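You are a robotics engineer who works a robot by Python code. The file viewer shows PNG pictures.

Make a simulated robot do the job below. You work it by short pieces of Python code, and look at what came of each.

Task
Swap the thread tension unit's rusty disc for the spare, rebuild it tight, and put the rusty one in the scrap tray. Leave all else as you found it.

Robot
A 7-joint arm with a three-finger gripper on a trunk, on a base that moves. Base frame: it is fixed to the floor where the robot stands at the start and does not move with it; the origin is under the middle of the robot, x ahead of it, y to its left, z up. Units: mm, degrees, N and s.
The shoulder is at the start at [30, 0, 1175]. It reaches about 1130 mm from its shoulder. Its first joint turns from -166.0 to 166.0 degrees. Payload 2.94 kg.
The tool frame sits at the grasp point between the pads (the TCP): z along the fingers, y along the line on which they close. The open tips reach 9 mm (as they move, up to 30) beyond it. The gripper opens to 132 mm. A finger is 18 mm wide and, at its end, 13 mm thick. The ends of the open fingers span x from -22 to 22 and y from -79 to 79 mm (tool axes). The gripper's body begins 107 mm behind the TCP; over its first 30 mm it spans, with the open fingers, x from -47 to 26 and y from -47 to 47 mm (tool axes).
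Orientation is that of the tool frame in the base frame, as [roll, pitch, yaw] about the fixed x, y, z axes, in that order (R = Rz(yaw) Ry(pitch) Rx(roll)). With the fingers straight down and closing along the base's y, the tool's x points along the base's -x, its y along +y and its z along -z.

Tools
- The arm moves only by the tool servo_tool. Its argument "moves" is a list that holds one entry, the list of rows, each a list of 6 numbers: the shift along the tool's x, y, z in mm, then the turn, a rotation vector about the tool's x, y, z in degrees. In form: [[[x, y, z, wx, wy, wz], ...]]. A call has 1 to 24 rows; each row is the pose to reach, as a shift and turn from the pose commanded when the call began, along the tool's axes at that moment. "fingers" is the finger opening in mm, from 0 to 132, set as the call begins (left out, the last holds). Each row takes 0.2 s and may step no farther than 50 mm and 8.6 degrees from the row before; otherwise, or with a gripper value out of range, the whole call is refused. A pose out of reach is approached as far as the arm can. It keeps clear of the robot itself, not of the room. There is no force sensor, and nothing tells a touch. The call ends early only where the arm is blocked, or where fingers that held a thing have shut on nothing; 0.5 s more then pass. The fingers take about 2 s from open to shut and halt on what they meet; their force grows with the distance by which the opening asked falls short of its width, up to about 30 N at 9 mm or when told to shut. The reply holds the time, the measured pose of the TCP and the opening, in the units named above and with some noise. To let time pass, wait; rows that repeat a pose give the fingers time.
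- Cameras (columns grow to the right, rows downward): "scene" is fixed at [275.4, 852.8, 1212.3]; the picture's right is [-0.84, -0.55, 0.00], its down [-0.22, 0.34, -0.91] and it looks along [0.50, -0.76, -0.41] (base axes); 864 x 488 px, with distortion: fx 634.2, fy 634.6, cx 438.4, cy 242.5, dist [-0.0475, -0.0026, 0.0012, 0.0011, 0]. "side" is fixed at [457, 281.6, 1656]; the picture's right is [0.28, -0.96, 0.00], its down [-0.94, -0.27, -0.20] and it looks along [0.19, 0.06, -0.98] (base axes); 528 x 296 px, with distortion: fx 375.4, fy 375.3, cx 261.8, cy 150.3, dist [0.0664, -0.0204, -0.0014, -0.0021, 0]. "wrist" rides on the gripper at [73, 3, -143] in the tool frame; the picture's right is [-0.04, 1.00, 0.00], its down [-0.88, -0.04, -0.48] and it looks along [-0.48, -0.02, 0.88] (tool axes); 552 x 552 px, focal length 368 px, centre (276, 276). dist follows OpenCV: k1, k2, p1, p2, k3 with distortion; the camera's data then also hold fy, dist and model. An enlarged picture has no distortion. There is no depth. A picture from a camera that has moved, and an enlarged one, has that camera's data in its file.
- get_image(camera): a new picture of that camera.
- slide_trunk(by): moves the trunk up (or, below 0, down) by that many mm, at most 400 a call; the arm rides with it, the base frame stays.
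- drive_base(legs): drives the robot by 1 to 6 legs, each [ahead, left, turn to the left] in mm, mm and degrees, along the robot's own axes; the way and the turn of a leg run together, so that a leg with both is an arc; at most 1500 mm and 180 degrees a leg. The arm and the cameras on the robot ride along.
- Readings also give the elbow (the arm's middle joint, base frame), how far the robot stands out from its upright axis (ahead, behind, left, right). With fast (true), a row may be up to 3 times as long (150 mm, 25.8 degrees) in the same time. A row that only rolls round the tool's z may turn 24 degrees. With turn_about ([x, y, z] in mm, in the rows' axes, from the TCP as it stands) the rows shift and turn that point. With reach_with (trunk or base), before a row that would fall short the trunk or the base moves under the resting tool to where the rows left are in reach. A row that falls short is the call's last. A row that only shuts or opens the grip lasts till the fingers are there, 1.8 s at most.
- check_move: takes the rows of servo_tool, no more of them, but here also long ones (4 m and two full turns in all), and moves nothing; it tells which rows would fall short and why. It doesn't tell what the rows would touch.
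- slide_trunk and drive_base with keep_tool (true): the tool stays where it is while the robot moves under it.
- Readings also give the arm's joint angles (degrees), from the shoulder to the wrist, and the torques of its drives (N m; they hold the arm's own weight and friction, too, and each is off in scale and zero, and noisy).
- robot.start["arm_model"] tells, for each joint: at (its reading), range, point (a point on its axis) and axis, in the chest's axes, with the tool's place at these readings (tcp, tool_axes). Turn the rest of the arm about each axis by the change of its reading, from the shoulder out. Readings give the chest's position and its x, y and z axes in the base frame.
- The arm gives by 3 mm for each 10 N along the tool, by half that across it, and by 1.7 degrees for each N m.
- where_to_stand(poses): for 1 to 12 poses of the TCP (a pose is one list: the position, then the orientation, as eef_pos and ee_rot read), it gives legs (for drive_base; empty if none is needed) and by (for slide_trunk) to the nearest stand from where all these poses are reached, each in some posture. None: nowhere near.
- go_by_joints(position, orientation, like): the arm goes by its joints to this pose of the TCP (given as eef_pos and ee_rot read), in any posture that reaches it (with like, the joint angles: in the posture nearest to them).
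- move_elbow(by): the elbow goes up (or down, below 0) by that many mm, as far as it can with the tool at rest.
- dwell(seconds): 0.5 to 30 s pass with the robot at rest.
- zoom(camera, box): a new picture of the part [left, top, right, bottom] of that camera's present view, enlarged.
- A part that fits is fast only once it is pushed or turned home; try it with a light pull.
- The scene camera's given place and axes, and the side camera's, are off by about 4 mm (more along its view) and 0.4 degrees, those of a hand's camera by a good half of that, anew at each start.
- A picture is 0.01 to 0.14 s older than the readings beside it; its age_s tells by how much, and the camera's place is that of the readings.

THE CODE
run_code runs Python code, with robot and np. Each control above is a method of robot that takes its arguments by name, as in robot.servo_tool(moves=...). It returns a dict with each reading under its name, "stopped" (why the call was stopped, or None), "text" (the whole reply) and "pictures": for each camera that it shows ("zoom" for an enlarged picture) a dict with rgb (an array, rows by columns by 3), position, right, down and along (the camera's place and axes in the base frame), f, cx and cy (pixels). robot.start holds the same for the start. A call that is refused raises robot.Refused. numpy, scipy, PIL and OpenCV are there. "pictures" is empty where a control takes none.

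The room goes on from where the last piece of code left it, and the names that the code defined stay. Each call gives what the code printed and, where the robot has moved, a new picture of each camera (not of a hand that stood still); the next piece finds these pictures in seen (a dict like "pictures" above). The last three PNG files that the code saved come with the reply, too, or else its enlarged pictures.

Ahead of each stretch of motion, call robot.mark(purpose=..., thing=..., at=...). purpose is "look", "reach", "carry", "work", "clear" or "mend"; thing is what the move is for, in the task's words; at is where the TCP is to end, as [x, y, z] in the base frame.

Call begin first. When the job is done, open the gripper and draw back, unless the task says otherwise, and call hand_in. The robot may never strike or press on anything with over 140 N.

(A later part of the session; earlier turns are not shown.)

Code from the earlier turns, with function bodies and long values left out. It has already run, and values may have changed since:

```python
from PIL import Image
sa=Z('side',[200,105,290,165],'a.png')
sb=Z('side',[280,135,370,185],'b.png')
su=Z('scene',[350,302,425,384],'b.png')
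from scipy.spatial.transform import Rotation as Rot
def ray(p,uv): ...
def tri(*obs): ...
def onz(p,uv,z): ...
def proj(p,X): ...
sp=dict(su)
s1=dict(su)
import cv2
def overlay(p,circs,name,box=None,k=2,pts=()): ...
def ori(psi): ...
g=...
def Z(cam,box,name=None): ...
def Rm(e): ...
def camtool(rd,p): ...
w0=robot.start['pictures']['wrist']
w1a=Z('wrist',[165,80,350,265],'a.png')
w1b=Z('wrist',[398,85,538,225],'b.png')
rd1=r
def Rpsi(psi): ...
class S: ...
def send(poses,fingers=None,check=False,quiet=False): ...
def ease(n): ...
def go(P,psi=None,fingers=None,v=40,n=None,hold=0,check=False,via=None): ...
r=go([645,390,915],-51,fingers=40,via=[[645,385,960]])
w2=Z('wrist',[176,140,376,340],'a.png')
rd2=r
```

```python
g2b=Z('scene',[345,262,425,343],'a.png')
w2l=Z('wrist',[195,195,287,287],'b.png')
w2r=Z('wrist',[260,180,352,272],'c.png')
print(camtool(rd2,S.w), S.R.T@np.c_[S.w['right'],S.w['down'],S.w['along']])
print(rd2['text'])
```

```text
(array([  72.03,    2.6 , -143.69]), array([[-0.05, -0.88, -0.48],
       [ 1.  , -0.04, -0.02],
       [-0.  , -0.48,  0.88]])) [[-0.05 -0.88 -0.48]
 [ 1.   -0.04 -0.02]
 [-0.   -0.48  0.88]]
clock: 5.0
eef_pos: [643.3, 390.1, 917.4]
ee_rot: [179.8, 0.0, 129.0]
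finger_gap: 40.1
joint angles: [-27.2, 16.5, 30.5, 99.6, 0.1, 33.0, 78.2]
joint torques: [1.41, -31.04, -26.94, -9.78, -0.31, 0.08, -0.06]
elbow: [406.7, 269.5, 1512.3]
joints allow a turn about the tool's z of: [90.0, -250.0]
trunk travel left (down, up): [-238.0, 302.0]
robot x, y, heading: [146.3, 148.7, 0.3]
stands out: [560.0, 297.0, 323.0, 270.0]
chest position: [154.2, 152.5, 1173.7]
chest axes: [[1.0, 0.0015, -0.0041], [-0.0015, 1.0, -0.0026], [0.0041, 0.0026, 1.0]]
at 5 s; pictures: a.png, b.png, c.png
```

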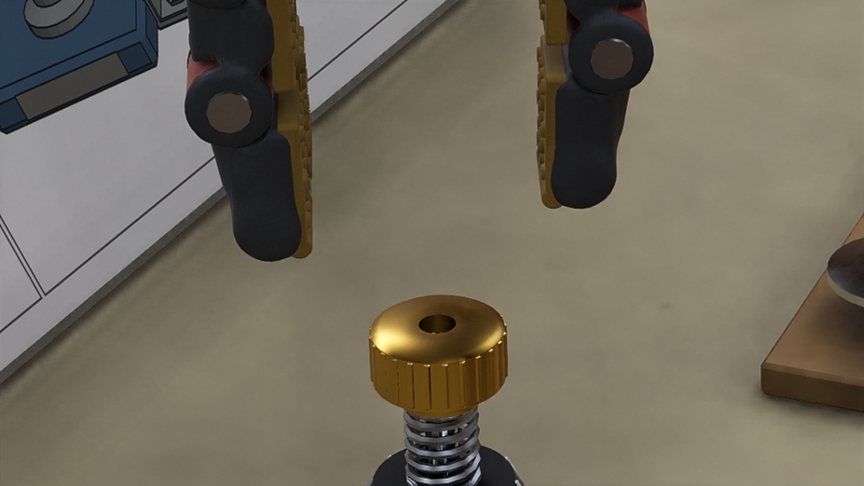

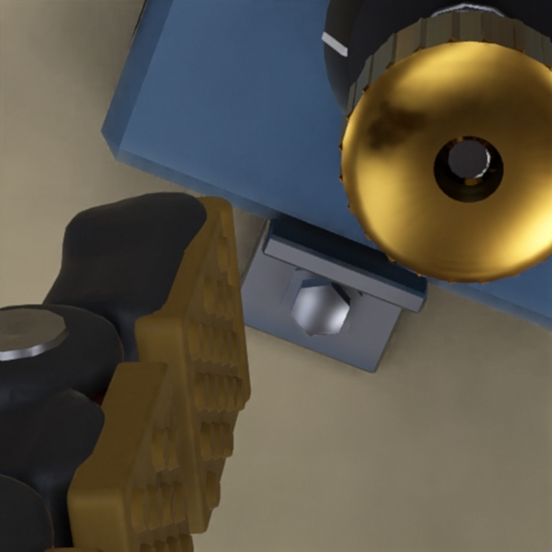

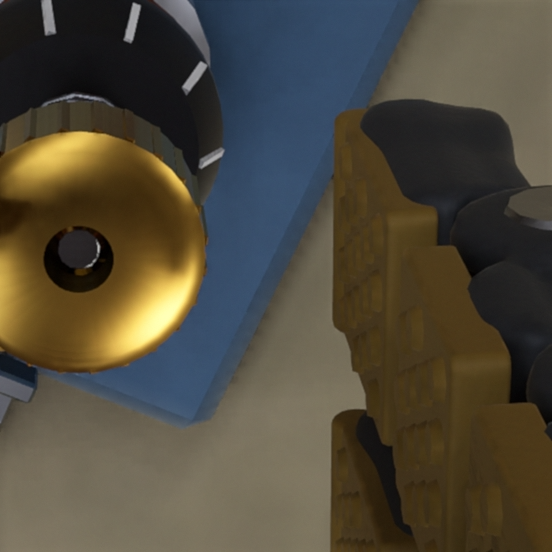

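```python
from scipy.optimize import least_squares
Cs=[camtool(robot.start,w0),camtool(rd1,w1a),camtool(rd2,w2)]
MT=np.array([72.8,3.0,-143.3]);MR=Rot.from_matrix([c[1] for c in Cs]).mean().as_matrix()
def axes(p): return Rot.from_matrix(np.c_[p['right'],p['down'],p['along']]).as_matrix()
def toolof(w):
    R=axes(w)@MR.T;return w['position']-R@MT,R
def kind(p):
    if np.linalg.norm(p['position']-[275.4,852.8,1212.3])<1: return 0
    if np.linalg.norm(p['position']-[457,281.6,1656])<1: return 1
    return 2
def cor(p,c=None):
    c=(S.cal if c is None else c)[kind(p)];A=axes(p);q=dict(p)
    q['position']=p['position']+A@c[:3];B=A@Rot.from_rotvec(c[3:],degrees=True).as_matrix()
    q['right'],q['down'],q['along']=B.T;return q
OBS={'nut':[(su,(422,83)),(sa,(231,120)),(w1b,(440,329)),(w2l,(468,169)),(w2r,(78.5,259.5))],
'peg0':[(sp,(391,262)),(sb,(130,125)),(w1a,(446,225))],
'peg1':[(sp,(459,155)),(sb,(278,133)),(w1a,(270,275))],
'peg2':[(sp,(521,60)),(sb,(426,141)),(w1a,(102,323))],
'boltL':[(s1,(347,422)),(sa,(134,153)),(w1b,(489,205))],
'boltR':[(sa,(347,164)),(w1b,(66,323)),(w2l,(321,310))],
'b0':[(sp,(270,367)),(sb,(61,77)),(w1a,(533,259))],
'b1':[(sp,(444,398)),(sb,(57,185)),(w1a,(509,125))],
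'b2':[(sp,(621,91)),(sb,(484,206)),(w1a,(16,269))],
'b3':[(sp,(471,68)),(sb,(485,98)),(w1a,(63,389))]}
FOBS=[(w2l,w2,(9,-20),(232,198)),(w2l,w2,(-9,-20),(251,398)),(w2r,w2,(22,20),(334,111)),(w2r,w2,(4,20),(333,328)),(w2r,w2,(-4,20),(332,413)),(g2b,w2,(22,20),(313,258)),(g2b,w2,(9,-20),(542,209))]
def ba():
    names=list(OBS);x0=np.r_[np.zeros(18),29,0,np.concatenate([tri(*OBS[n])[0] for n in names])]
    def e(p,X,uv,c,s):
        q=cor(p,c);d=(X-q['position'])@q['along'];return (proj(q,X)-uv)*d/q['f']/s
    def res(x):
        c=x[:18].reshape(3,6);o=[c[0]/[4,4,6,.4,.4,.4],c[1]/[4,4,6,.4,.4,.4],c[2]/[2.2,2.2,3,.25,.25,.25],[x[19]/.5]]
        for i,n in enumerate(names):
            for p,uv in OBS[n]: o.append(e(p,x[20+3*i:23+3*i],uv,c,[.25,.4,.25][kind(p)]*(1.6 if n[0]=='b' and len(n)==2 else 1)))
        for p,w,xy,uv in FOBS:
            P,R=toolof(w);o.append(e(p,P+R@[xy[0],xy[1]+np.sign(xy[1])*x[19],x[18]],uv,c,.35))
        return np.concatenate(o)
    s=least_squares(res,x0);x=s.x;sd_=np.sqrt(np.diag(np.linalg.inv(s.jac.T@s.jac)))
    S.cal=x[:18].reshape(3,6);S.pts={n:x[20+3*i:23+3*i] for i,n in enumerate(names)}
    print('cost',2*s.cost,len(s.fun)-len(x),'max',np.abs(s.fun).max());print(S.cal);print('tip',x[18:20],sd_[18])
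    for i,n in enumerate(names): print(n,S.pts[n],sd_[20+3*i:23+3*i])
    return s
s=ba()
P,R=toolof(w2);print(P,Rot.from_matrix(R).as_euler('xyz',degrees=True),'nut in tool',R.T@(S.pts['nut']-P))
for w in (w0,w1a): print(toolof(w)[0],Rot.from_matrix(toolof(w)[1]).as_euler('xyz',degrees=True))
```

```text
cost 27.460989198989058 47 max 1.4900820479200572
[[ 2.97 -0.88 -5.   -0.19  0.22  0.04]
 [ 1.21 -0.84 -0.8  -0.15 -0.08 -0.39]
 [-0.77 -0.92  0.62  0.33  0.37 -0.16]]
tip [30.74  0.26] 2.53472095780646
nut [642.12 389.26 859.89] [0.27 0.3  2.56]
peg0 [636.29 236.58 804.03] [0.6  0.48 2.85]
peg1 [649.99 180.1  803.91] [0.7  0.59 3.02]
peg2 [663.5  123.76 803.85] [0.84 0.8  3.23]
boltL [629.56 439.02 786.11] [0.41 0.54 2.8 ]
boltR [654.36 339.44 784.75] [0.41 0.43 2.68]
b0 [651.22 267.56 785.67] [0.61 0.53 2.91]
b1 [608.95 257.61 786.27] [0.66 0.56 2.86]
b2 [648.78  92.68 785.37] [0.96 1.02 3.4 ]
b3 [691.27 102.24 784.88] [0.99 1.02 3.47]
[643.29 389.11 917.79] [179.85  -0.   128.93] nut in tool [ 0.85 -0.97 57.9 ]
[ 494.15   48.69 1021.83] [-179.87   -0.06 -179.99]
[ 646.11  199.51 1021.82] [-179.68   -0.24 -179.84]
at 5 s; pictures: none, as the robot has not moved
```

```python
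import inspect
def ba(show=True):
    names=list(OBS);x0=np.r_[np.zeros(18),29,0,np.concatenate([tri(*OBS[n])[0] for n in names])]
    def e(p,X,uv,c,s):
        q=cor(p,c);d=(X-q['position'])@q['along'];return (proj(q,X)-uv)*d/q['f']/s
    def res(x):
        c=x[:18].reshape(3,6);o=[c[0]/[4,4,6,.4,.4,.4],c[1]/[4,4,6,.4,.4,.4],c[2]/[2.2,2.2,3,.25,.25,.25],[x[19]/.5,(x[18]-29.8)/.5]]
        for i,n in enumerate(names):
            for p,uv in OBS[n]: o.append(e(p,x[20+3*i:23+3*i],uv,c,[.25,.4,.25][kind(p)]*(1.6 if n[0]=='b' and len(n)==2 else 1)))
        for p,w,xy,uv in FOBS:
            P,R=toolof(w);o.append(e(p,P+R@[xy[0],xy[1]+np.sign(xy[1])*x[19],x[18]],uv,c,.35))
        return np.concatenate(o)
    s=least_squares(res,x0);x=s.x;sd_=np.sqrt(np.diag(np.linalg.inv(s.jac.T@s.jac)))
    S.cal=x[:18].reshape(3,6);S.pts={n:x[20+3*i:23+3*i] for i,n in enumerate(names)}
    print('cost',2*s.cost,len(s.fun)-len(x),'max',np.abs(s.fun).max());print(S.cal);print('tip',x[18:20],sd_[18])
    for i,n in enumerate(names): print(n,S.pts[n],sd_[20+3*i:23+3*i])
    return s
s=ba()
def where():
    P,R=toolof(S.w);print('tool',P,'err',P-S.P,'rot err(base)',Rot.from_matrix(R@S.R.T).as_rotvec(degrees=True),'tip centre',P+R@[0,0,29.6]);return P,R
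N=S.pts['nut'].copy()
T=np.array([N[0]+1.0,N[1]+0.6,N[2]-9.5+29.6-1.0])
robot.mark(purpose="reach",thing="thread tension unit's nut",at=T.tolist())
try: r=go(T,-135,n=6)
except robot.Refused as ex:
    print(ex);r=go(T,-135)
where()
w3=Z('wrist',[185,160,365,340],'a.png')
g3=Z('scene',[345,275,425,375],'b.png')
```

```text
cost 27.592868964860795 48 max 1.562011139657424
[[ 3.01 -1.34 -4.97 -0.16  0.22  0.04]
 [ 1.23 -0.89 -1.32 -0.14 -0.08 -0.4 ]
 [-0.82 -0.54 -0.02  0.32  0.39 -0.17]]
tip [29.84  0.25] 0.49054536729338327
nut [642.14 389.24 860.78] [0.26 0.3  0.71]
peg0 [636.35 236.62 804.99] [0.58 0.47 1.05]
peg1 [650.04 180.17 804.9 ] [0.69 0.56 1.31]
peg2 [663.55 123.87 804.87] [0.83 0.74 1.62]
boltL [629.59 438.98 787.07] [0.4  0.53 0.96]
boltR [654.4  339.45 785.67] [0.39 0.43 0.94]
b0 [651.27 267.59 786.65] [0.59 0.53 1.1 ]
b1 [609.02 257.63 787.24] [0.63 0.55 1.07]
b2 [648.84  92.82 786.41] [0.94 0.94 1.85]
b3 [691.29 102.38 785.94] [0.98 0.94 1.89]
row 1 steps farther than a row can; nothing moved
cmd [643.14 389.84 879.88] | read [640.6, 389.5, 880.8] [179.9, 0.0, 45.2] gap 40.1 stopped None t 8.2
   q [-27.4, 19.1, 32.8, 98.6, -0.1, 29.1, 162.4] tau [1.08, -32.17, -26.88, -8.12, -0.41, 0.05, -0.09] trunk [-238.0, 302.0]
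   cam in cmd tool [  70.79    0.99 -144.92] in read tool [  72.82    3.05 -143.99]
tool [640.75 389.76 881.36] err [-2.39 -0.08  1.48] rot err(base) [ 0.06 -0.09  0.25] tip centre [640.8  389.79 851.76]
at 8 s; pictures: scene, wrist, side, a.png, b.png
```

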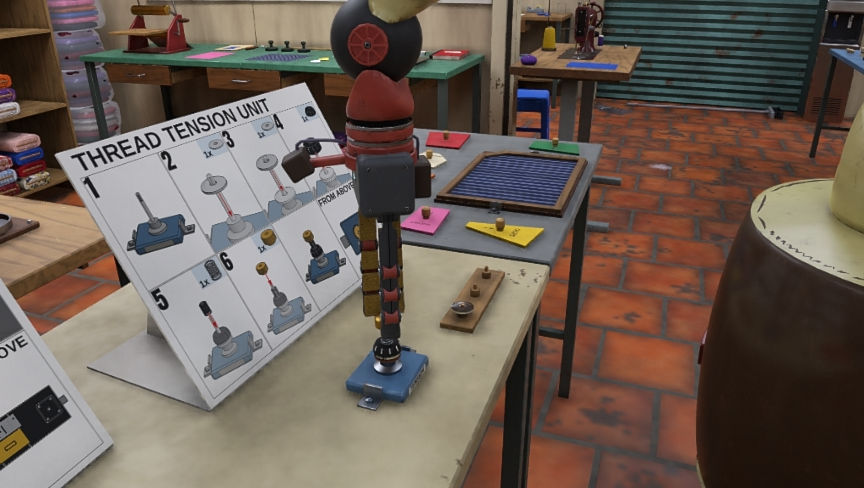

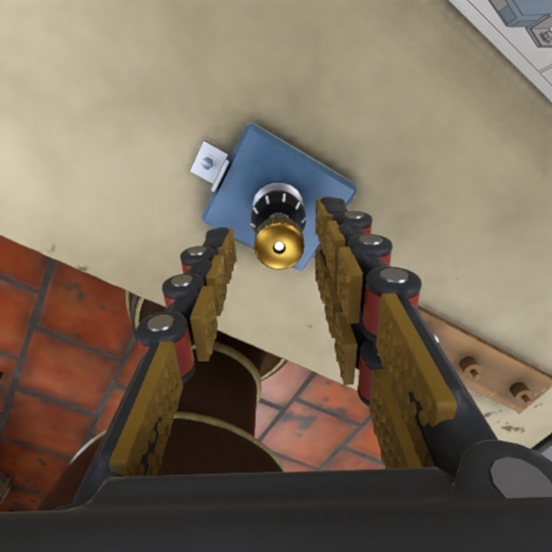

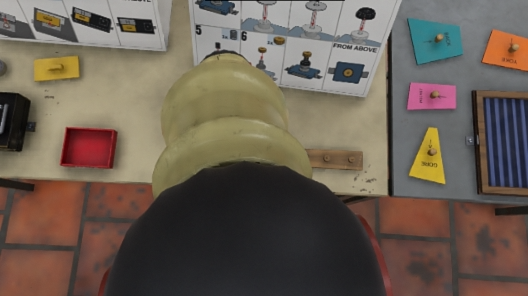

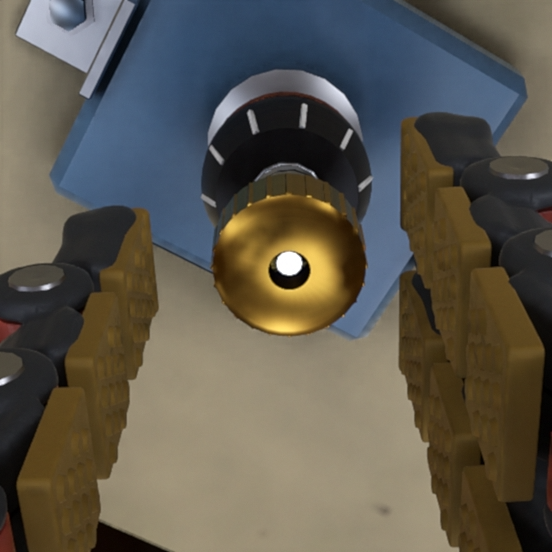

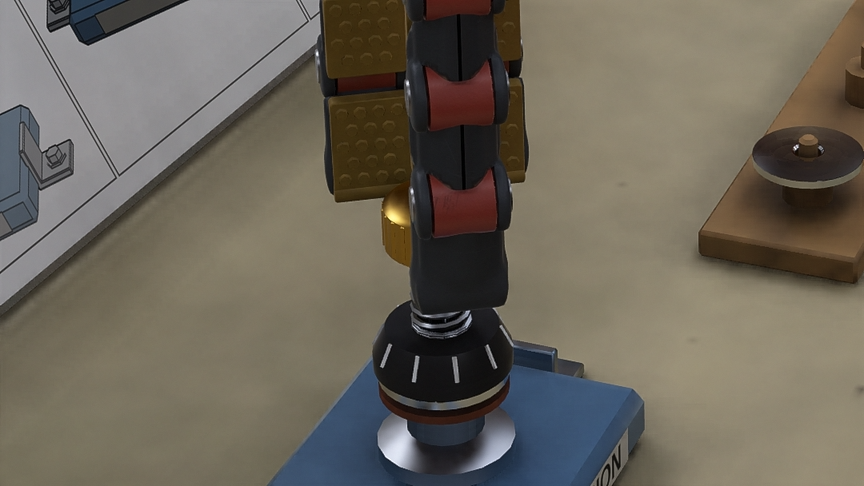

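```python
w3n=Z('wrist',[233,200,325,292],'a.png')
w3p=Z('wrist',[445,330,552,437],'b.png')
w3b=Z('wrist',[180,115,272,207],'c.png')
```

```text
at 8 s; pictures: a.png, b.png, c.png
```

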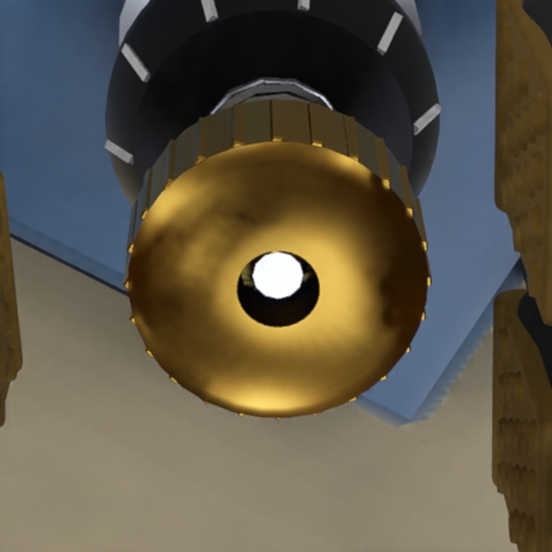

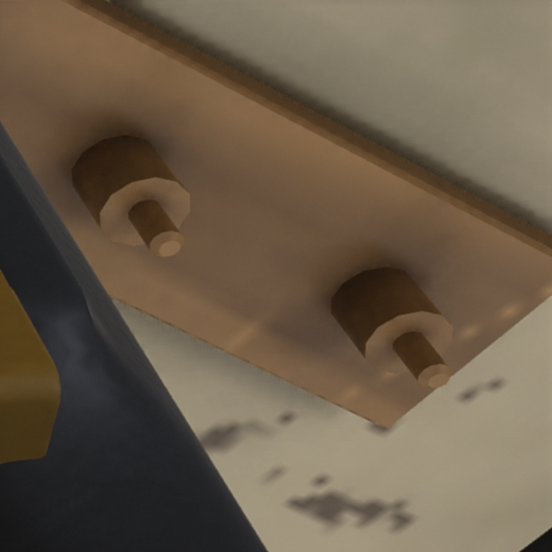

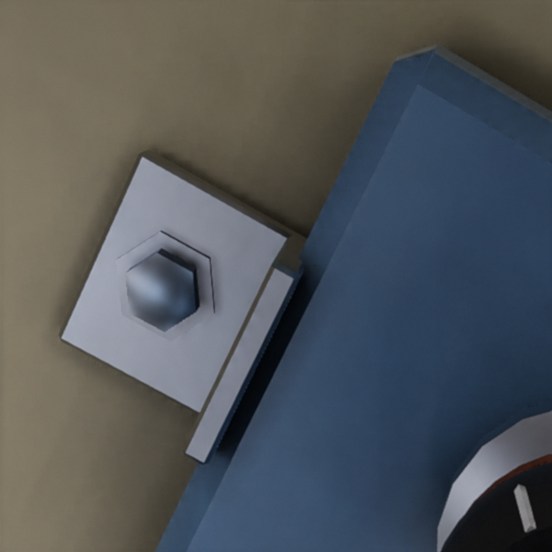

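```python
OBS['nut'].append((w3n,(278,289)));OBS['boltL'].append((w3b,(160.5,294)))
OBS['peg1'].append((w3p,(170,248)));OBS['peg2'].append((w3p,(437.5,381)));OBS['b2'].append((w3p,(388,428)))
FOBS+=[(g3,w3,(22,20),(335,203)),(g3,w3,(-22,20),(527,182))]
s=ba();P,R=where();print('nut in tool',R.T@(S.pts['nut']-P))
N=S.pts['nut'];x,y,z=N
print('post top',tri((cor(w3n),(277.5,275)),(cor(w2l),(469,159))))
overlay(cor(su),[(x,y,z,3.3),(x,y,z-1.5,12.5),(x,y,z-10.5,12.5),(x,y,z-32.5,7),(x,y,z-32.5,12.5),(x,y,z-43.5,16),(x,y,z-46.5,15),(x,y,z-50.5,15),(x,y,z-63,16)],'a.png',[280,30,600,440],2.5)
overlay(cor(w3),[(x,y,z,3.3),(x,y,z-1.5,12.5),(x,y,z-10.5,12.5),(x,y,z-32.5,7),(x,y,z-43.5,16),(x,y,z-63,16)],'b.png',None,2)
```

```text
cost 47.04941779332084 62 max 1.527729162366624
[[ 5.3  -0.04 -4.42 -0.05 -0.    0.03]
 [ 1.44 -0.8   2.01 -0.09 -0.03 -0.56]
 [-0.62 -0.97  2.08  0.17  0.38 -0.27]]
tip [29.73  0.06] 0.48914081022460204
nut [642.87 388.6  859.96] [0.15 0.15 0.58]
peg0 [637.55 236.33 804.83] [0.33 0.29 0.72]
peg1 [651.34 180.12 804.94] [0.35 0.38 0.76]
peg2 [664.91 124.13 805.15] [0.42 0.5  0.83]
boltL [630.59 438.12 786.11] [0.23 0.27 0.71]
boltR [655.33 338.82 785.04] [0.27 0.24 0.81]
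b0 [652.45 267.2  786.39] [0.38 0.36 0.84]
b1 [610.32 257.16 786.93] [0.41 0.38 0.82]
b2 [650.48  93.05 786.65] [0.5  0.65 0.97]
b3 [692.56 102.84 786.32] [0.57 0.67 1.11]
tool [640.75 389.76 881.36] err [-2.39 -0.08  1.48] rot err(base) [ 0.06 -0.09  0.25] tip centre [640.8  389.79 851.76]
nut in tool [ 0.62  2.32 21.41]
post top (array([642.72, 388.66, 856.89]), [0.03, 0.03])
at 8 s; pictures: a.png, b.png
```

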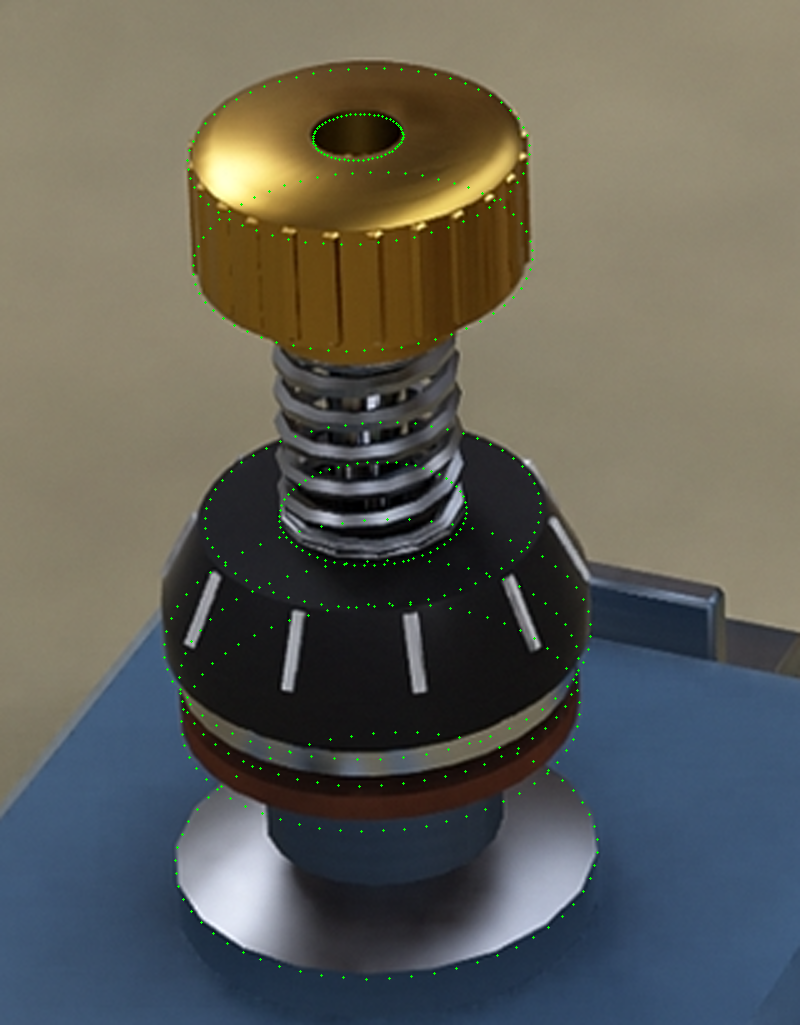

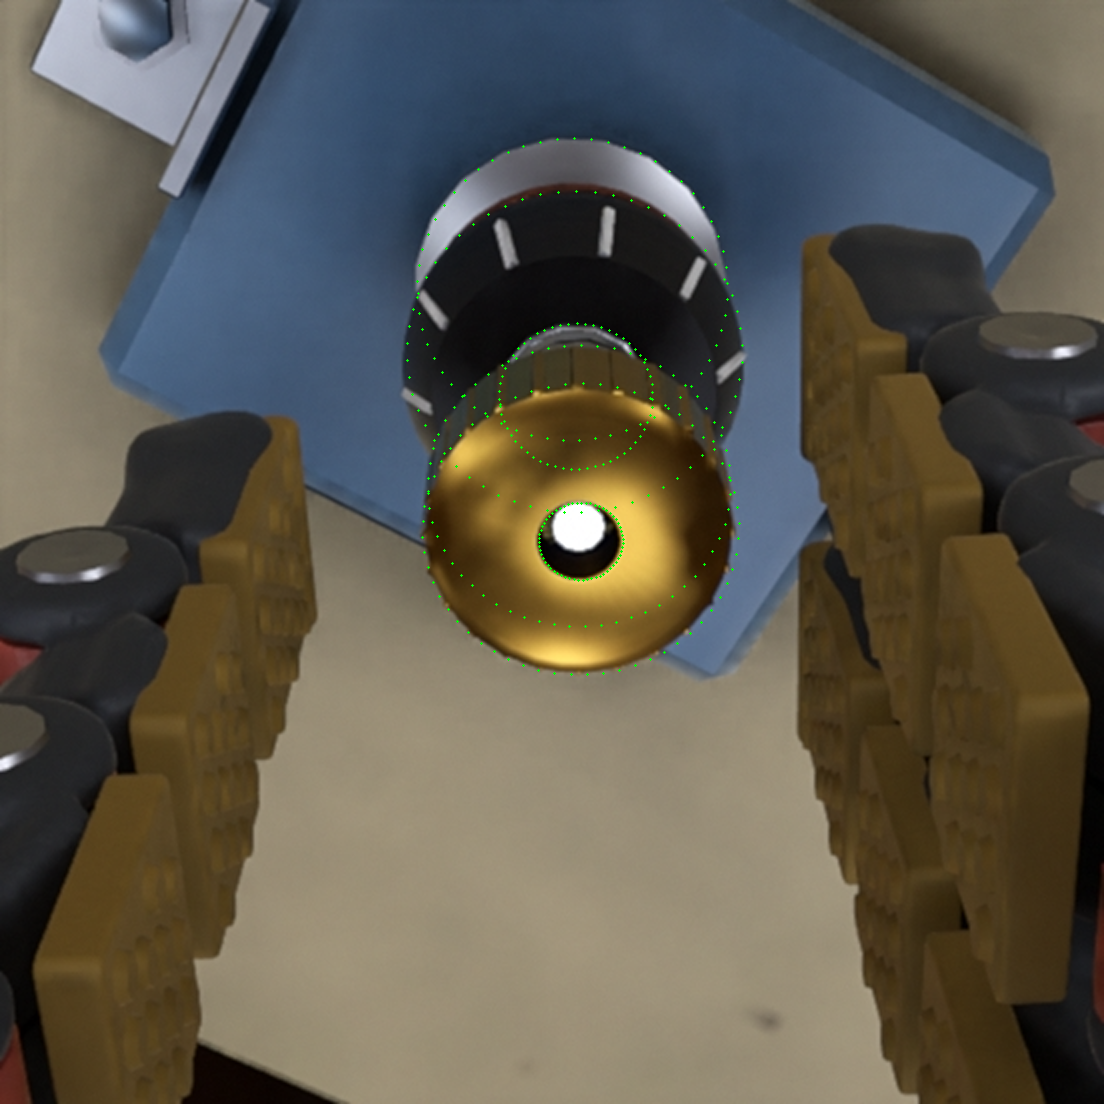

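```python
AX=np.array([642.8,388.6])
T=S.P+np.r_[AX-[640.8,389.79],-2.5]
robot.mark(purpose="reach",thing="thread tension unit's nut",at=T.tolist())
r=go(T,fingers=12,n=2,hold=3)
P,R=where()
w4=Z('wrist',[215,185,345,315],'a.png')
g4=Z('scene',[345,290,425,375],'b.png')
```

```text
cmd [645.14 388.65 877.38] | read [643.0, 388.8, 878.7] [-180.0, 0.1, 45.2] gap 22.5 stopped None t 9.2
   q [-27.1, 19.5, 32.8, 98.2, 0.2, 29.2, 161.9] tau [4.62, -32.36, -26.41, -8.02, -0.7, 0.14, -0.13] trunk [-238.0, 302.0]
   cam in cmd tool [  71.07    0.71 -146.72] in read tool [  72.22    2.59 -145.53]
tool [642.27 388.99 880.83] err [-2.87  0.34  3.45] rot err(base) [0.06 0.09 0.23] tip centre [642.22 389.02 851.23]
at 9 s; pictures: scene, wrist, side, a.png, b.png
```

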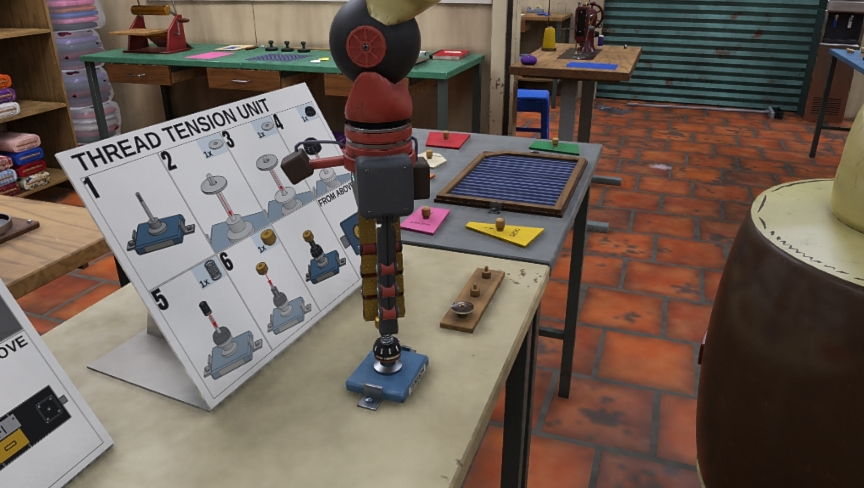

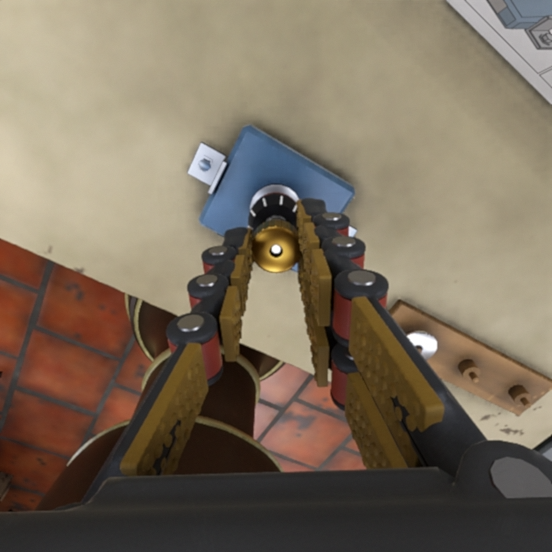

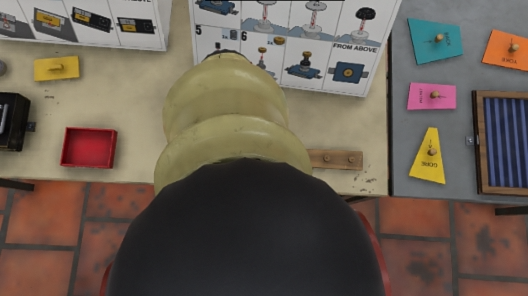

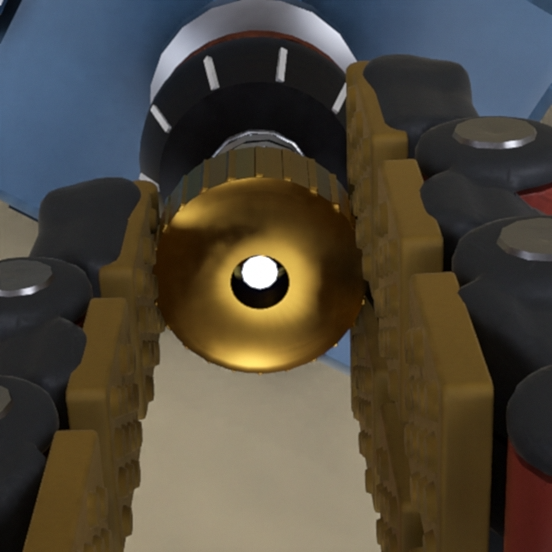

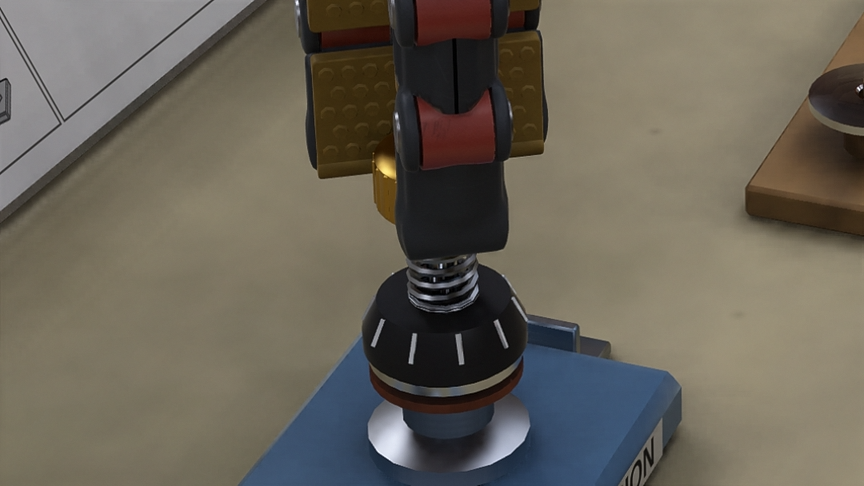

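```python
def fitpos(w,stat=(),fing=(),zt=29.6):
    P0,R=toolof(w)
    def res(d):
        o=[d[:3]/1.0]
        for p,X,uv in stat:
            q=cor(p);q['position']=q['position']+d[:3];X=np.array(X,float);o.append((proj(q,X)-uv)*((X-q['position'])@q['along'])/q['f']/.15)
        for p,xy,uv in fing:
            q=cor(p);X=P0+d[:3]+R@[xy[0],xy[1],zt];o.append((proj(q,X)-uv)*((X-q['position'])@q['along'])/q['f']/.3)
        return np.concatenate(o)
    s=least_squares(res,np.zeros(3));print('fit tool',P0+s.x,'d',s.x,'res',s.fun[3:]);return P0+s.x
fitpos(w3,[(w3n,N,(278,289))],[(g3,(22,20),(335,203)),(g3,(-22,20),(527,182))])
fitpos(w4,[(w4,N,(260,281))],[(g4,(22,11.5),(319,178)),(g4,(-22,11.5),(543,153))])
def roll(psi,dz=0,fingers=None,step=23.5,hold=0,pre=0):
    d=psi-S.psi;n=int(np.ceil(1.25*abs(d)/step))
    def mk(dz): 
        p=[(S.P.copy(),Rpsi(S.psi))]*pre+[(S.P+[0,0,dz*e],Rpsi(S.psi+e*d)) for e in ease(n)];return p+[p[-1]]*hold
    try: r=send(mk(dz),fingers)
    except robot.Refused as ex:
        print('refused',ex);r=send(mk(0),fingers)
    S.psi=psi;return r
robot.mark(purpose="work",thing="thread tension unit's nut",at=(S.P+[0,0,1.5]).tolist())
r=roll(190,dz=1.5)
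P,R=where()
w5=Z('wrist',[215,185,345,315],'a.png')
g5=Z('scene',[345,290,425,375],'b.png')
```

```text
fit tool [640.68 389.51 881.03] d [-0.07 -0.25 -0.33] res [ 0.02 -0.32  0.21 -0.26 -0.86  0.45]
fit tool [642.5  389.11 879.77] d [ 0.23  0.12 -1.06] res [ 0.01 -0.36 -0.91 -0.15  0.33  0.17]
cmd [645.14 388.65 878.88] | read [643.2, 389.3, 880.3] [-179.9, 0.1, 10.2] gap 22.5 stopped None t 13.2
   q [-27.1, 18.7, 34.1, 97.3, 0.4, 29.7, -163.3] tau [3.79, -32.09, -25.35, -7.17, -0.98, 0.62, -0.1] trunk [-238.0, 302.0]
   cam in cmd tool [  71.11    2.44 -144.42] in read tool [  72.65    3.42 -143.13]
tool [643.45 389.17 879.95] err [-1.69  0.52  1.07] rot err(base) [ 0.21 -0.01  0.21] tip centre [643.46 389.28 850.35]
at 13 s; pictures: scene, wrist, side, a.png, b.png
```

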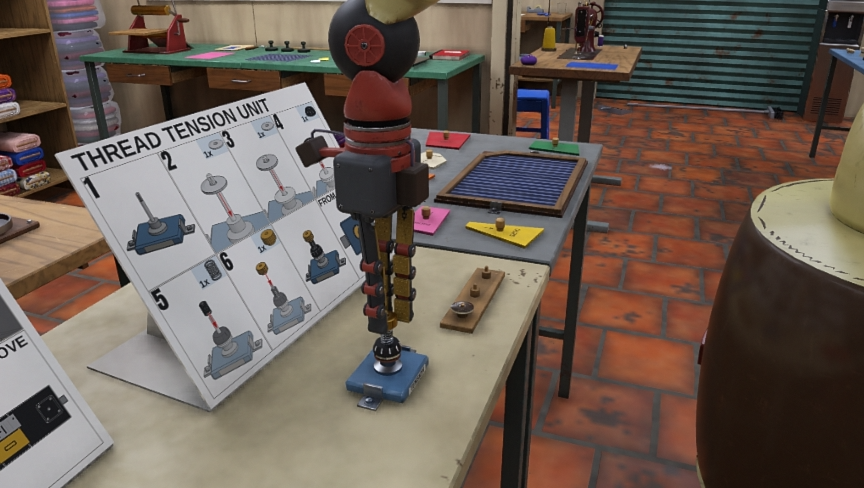

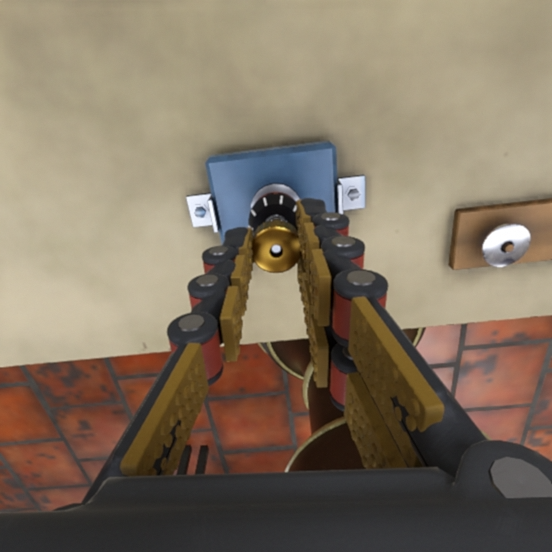

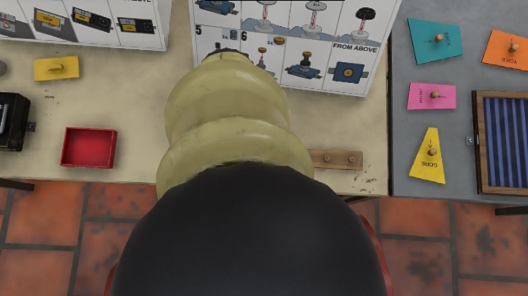

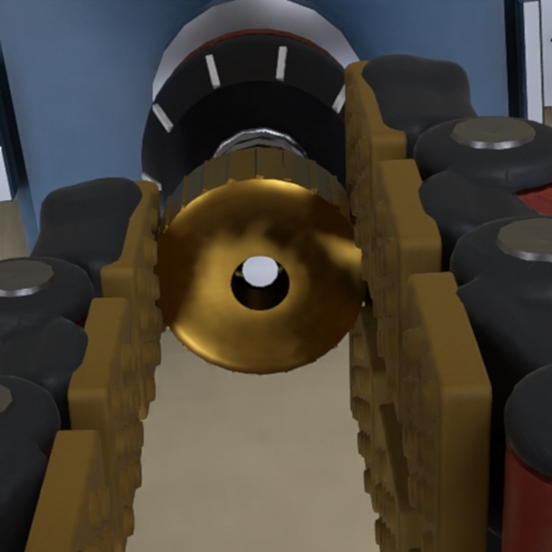

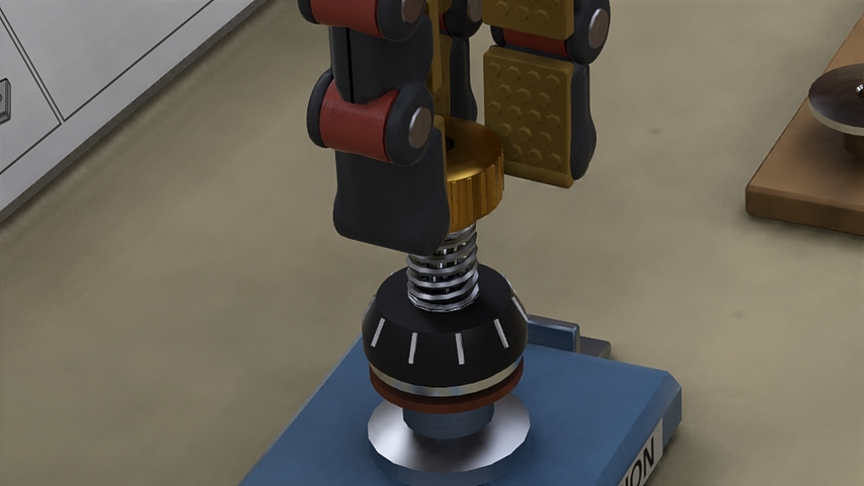

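```python
g5b=Z('scene',[350,302,425,384])
def side_by(ps,box,name,k=3):
    ims=[cv2.resize(np.ascontiguousarray(p['rgb'][box[1]:box[3],box[0]:box[2]]),None,fx=k,fy=k,interpolation=cv2.INTER_CUBIC) for p in ps]
    Image.fromarray(np.hstack(ims)).save(name)
side_by([su,g5b],[340,30,520,270],'a.png',3.5)
side_by([w4,w5],[200,110,320,330],'b.png',4)
```

```text
at 13 s; pictures: a.png, b.png
```

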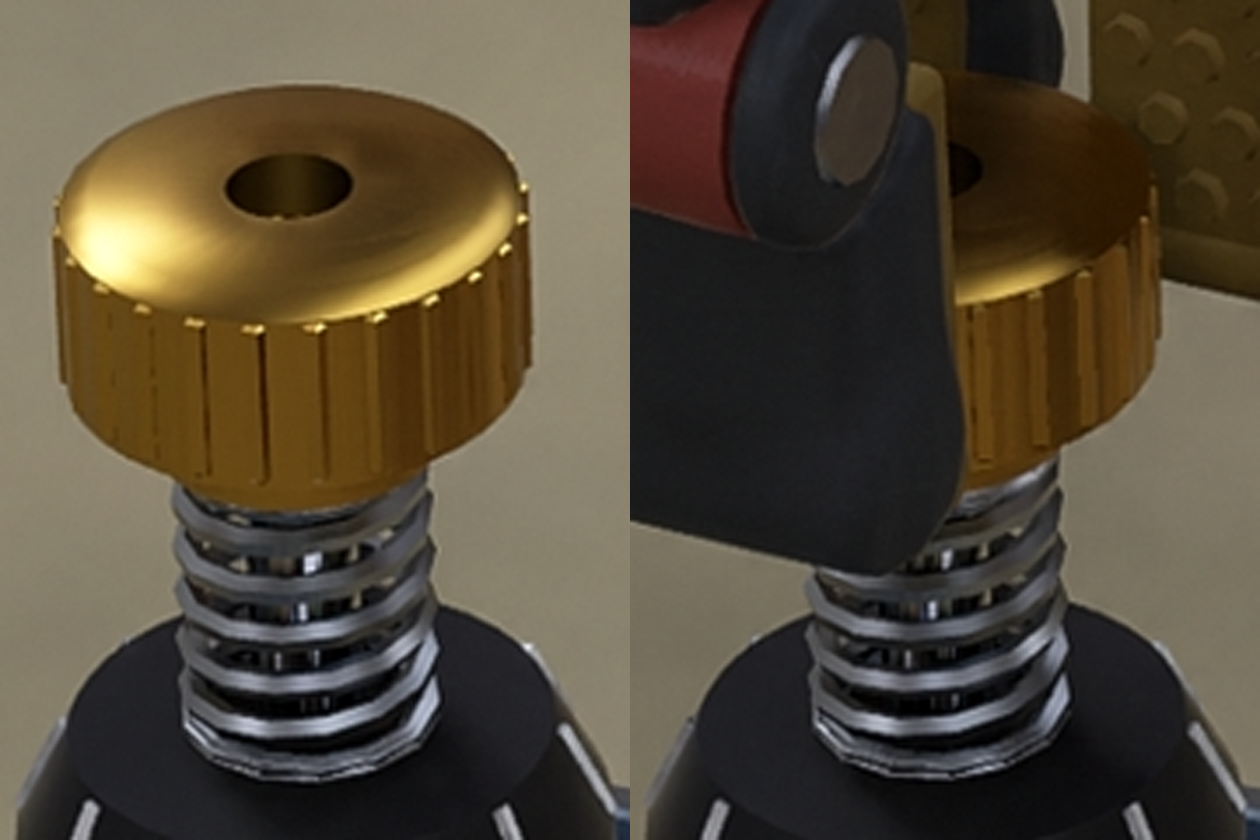

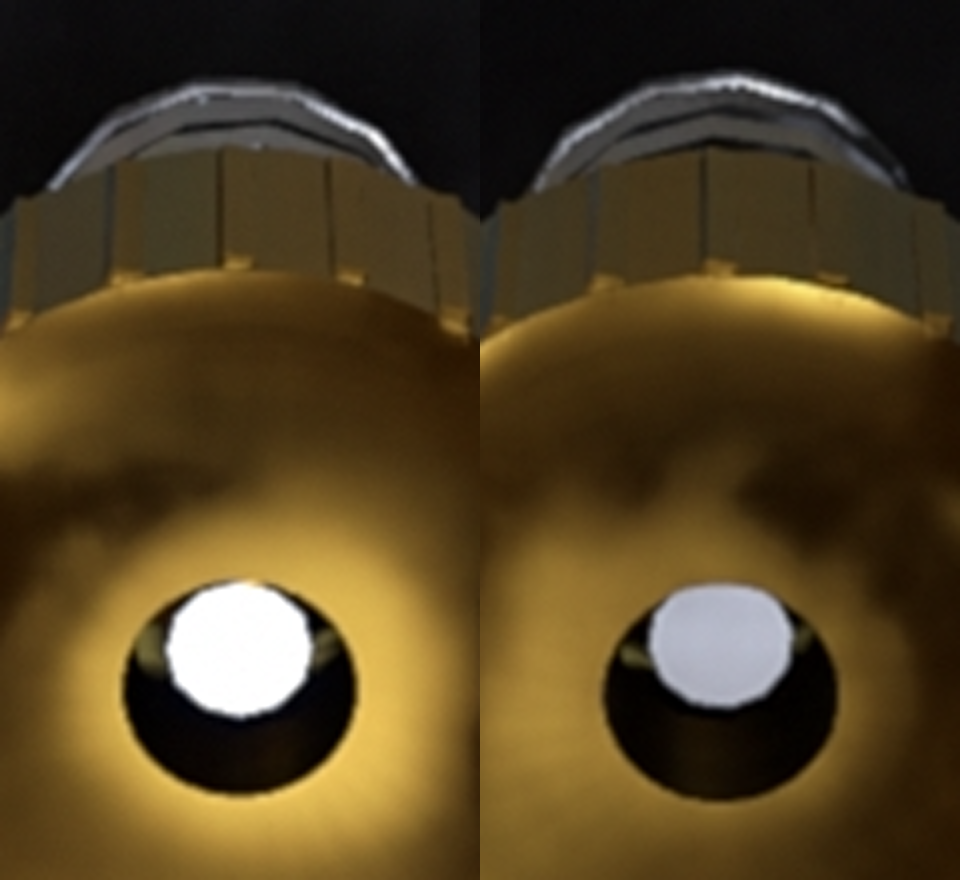

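```python
robot.mark(purpose="work",thing="thread tension unit's nut",at=(S.P+[0,0,2.5]).tolist())
r=go(S.P+[0,0,2.5],n=2)
P,R=where()
w6=Z('wrist',[215,185,345,315]);g6=Z('scene',[350,302,425,384])
side_by([g5b,g6],[340,30,520,270],'a.png',3)
side_by([w5,w6],[200,110,320,330],'b.png',3)
```

```text
cmd [645.14 388.65 881.38] | read [643.2, 389.3, 880.3] [-179.9, 0.1, 10.2] gap 22.5 stopped None t 13.7
   q [-27.1, 18.6, 34.1, 97.3, 0.3, 29.7, -163.3] tau [2.98, -36.69, -30.98, -9.21, -1.02, 0.62, 0.01] trunk [-238.0, 302.0]
   cam in cmd tool [  71.34    2.27 -141.82] in read tool [  72.89    3.26 -143.03]
tool [643.52 389.19 879.93] err [-1.63  0.54 -1.45] rot err(base) [0.15 0.04 0.24] tip centre [643.49 389.27 850.33]
at 14 s; pictures: scene, wrist, side, a.png, b.png
```

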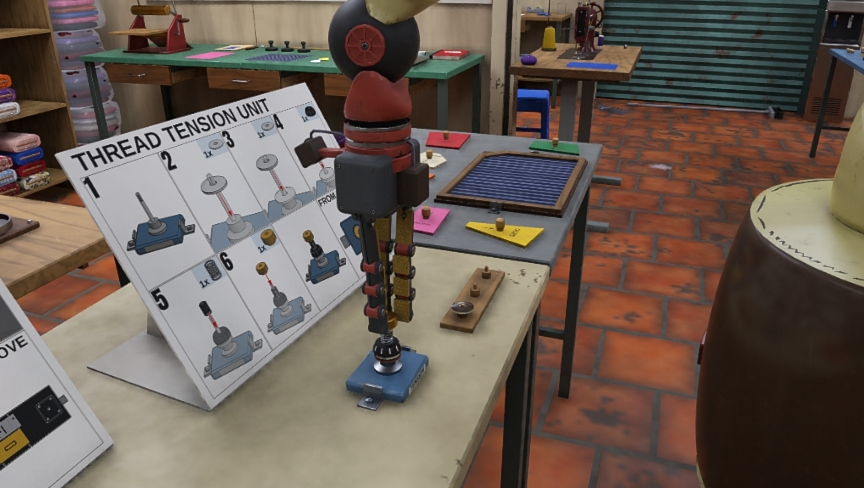

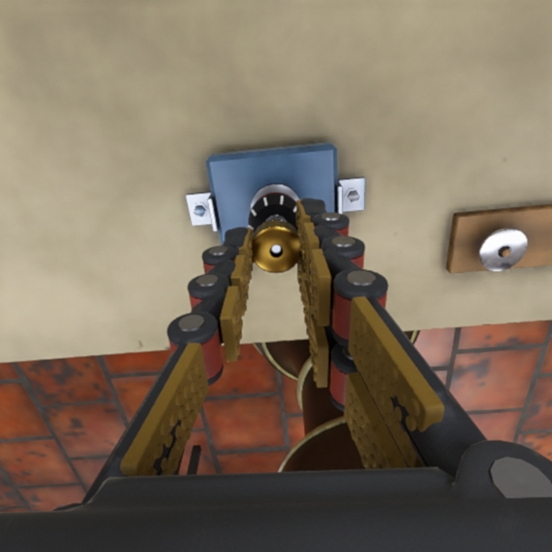

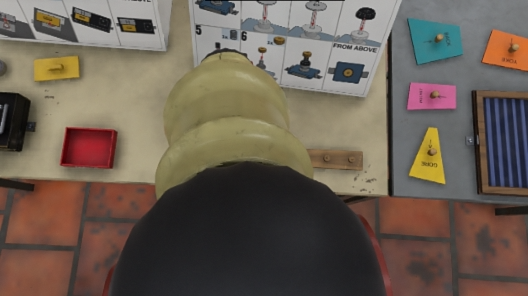

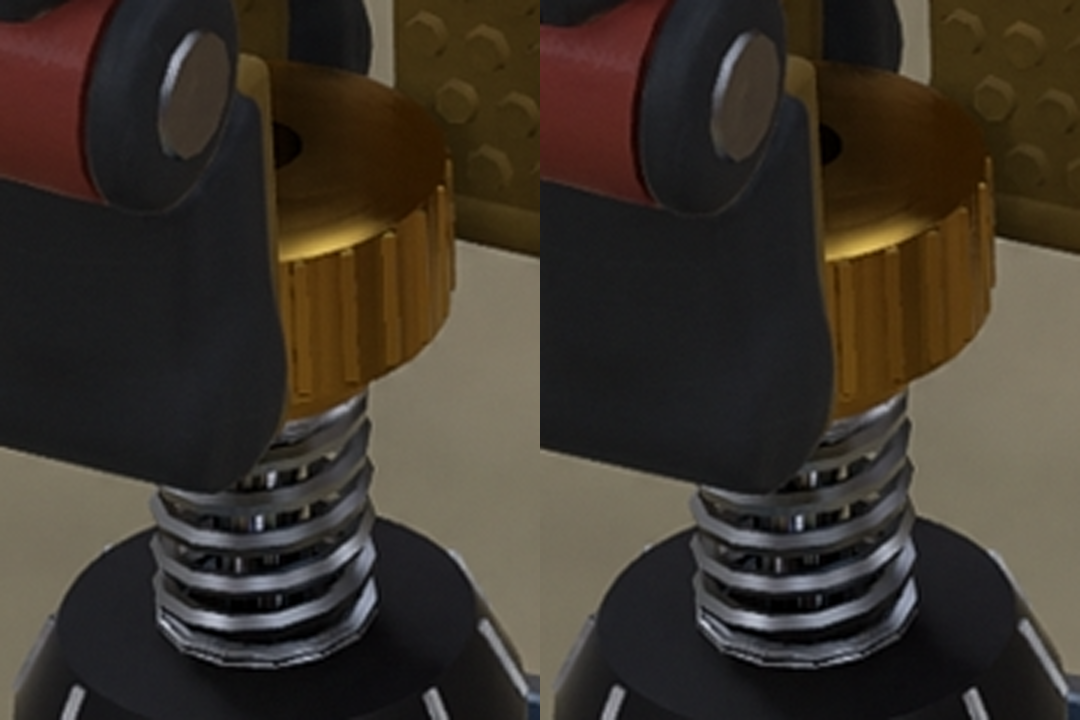

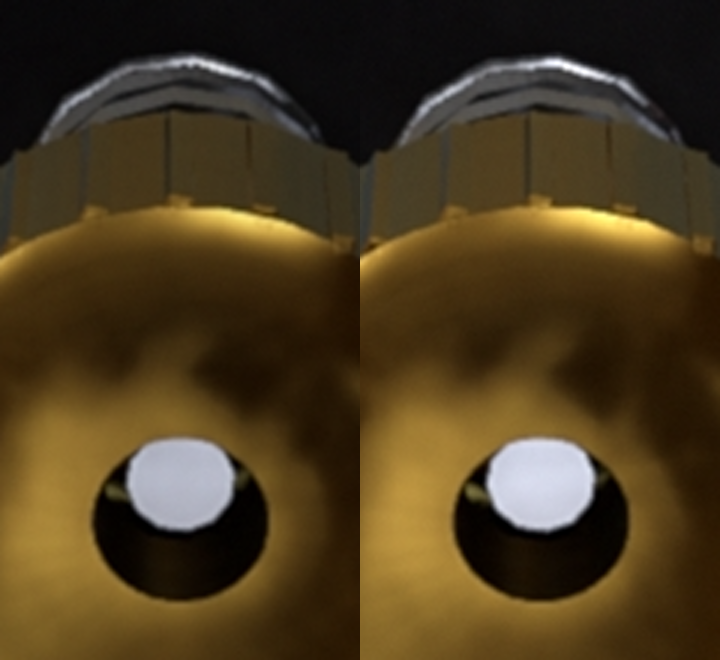

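```python
def stroke_off(zgrip):
    robot.mark(purpose="reach",thing="thread tension unit's nut",at=[S.P[0],S.P[1],zgrip])
    roll(-135,dz=zgrip-S.P[2],fingers=34,pre=1)
    r=send([(S.P,S.R)],fingers=12)
    if r['stopped'] or not 20<r['finger_gap']<25: return False
    robot.mark(purpose="work",thing="thread tension unit's nut",at=(S.P+[0,0,3.2]).tolist())
    roll(190,dz=3.2);where();return True
stroke_off(878.4)
w7=Z('wrist',[215,185,345,315]);g7=Z('scene',[350,302,425,384])
side_by([g6,g7],[340,10,520,270],'a.png',3)
side_by([w6,w7],[200,110,320,330],'b.png',3)
```

```text
cmd [645.14 388.65 878.4 ] | read [643.9, 387.5, 879.5] [-179.8, -0.3, 44.6] gap 34.4 stopped None t 18.6
   q [-27.0, 18.1, 35.1, 96.8, 0.6, 29.7, 161.9] tau [1.25, -33.05, -26.3, -7.58, -0.27, -0.05, -0.16] trunk [-238.0, 302.0]
   cam in cmd tool [  71.49    2.83 -146.  ] in read tool [  73.96    1.88 -144.52]
cmd [645.14 388.65 878.4 ] | read [643.7, 389.4, 878.7] [-179.8, -0.1, 45.2] gap 22.4 stopped None t 19.8
   q [-27.0, 18.2, 35.1, 96.7, 0.5, 29.7, 161.4] tau [1.8, -31.59, -26.59, -8.71, -0.34, 0.13, -0.12] trunk [-238.0, 302.0]
   cam in cmd tool [  71.07    0.85 -144.2 ] in read tool [  71.8     2.15 -143.78]
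cmd [645.14 388.65 881.6 ] | read [643.4, 389.0, 879.5] [-179.9, 0.1, 10.3] gap 22.4 stopped None t 23.9
   q [-27.0, 17.3, 36.2, 96.0, 0.4, 30.2, -163.5] tau [3.67, -37.0, -32.3, -11.22, -0.96, 0.19, -0.12] trunk [-238.0, 302.0]
   cam in cmd tool [  70.87    2.09 -142.2 ] in read tool [  72.26    2.86 -144.43]
tool [642.82 389.14 880.64] err [-2.32  0.49 -0.96] rot err(base) [0.14 0.13 0.34] tip centre [642.76 389.21 851.04]
at 24 s; pictures: scene, wrist, side, a.png, b.png
```

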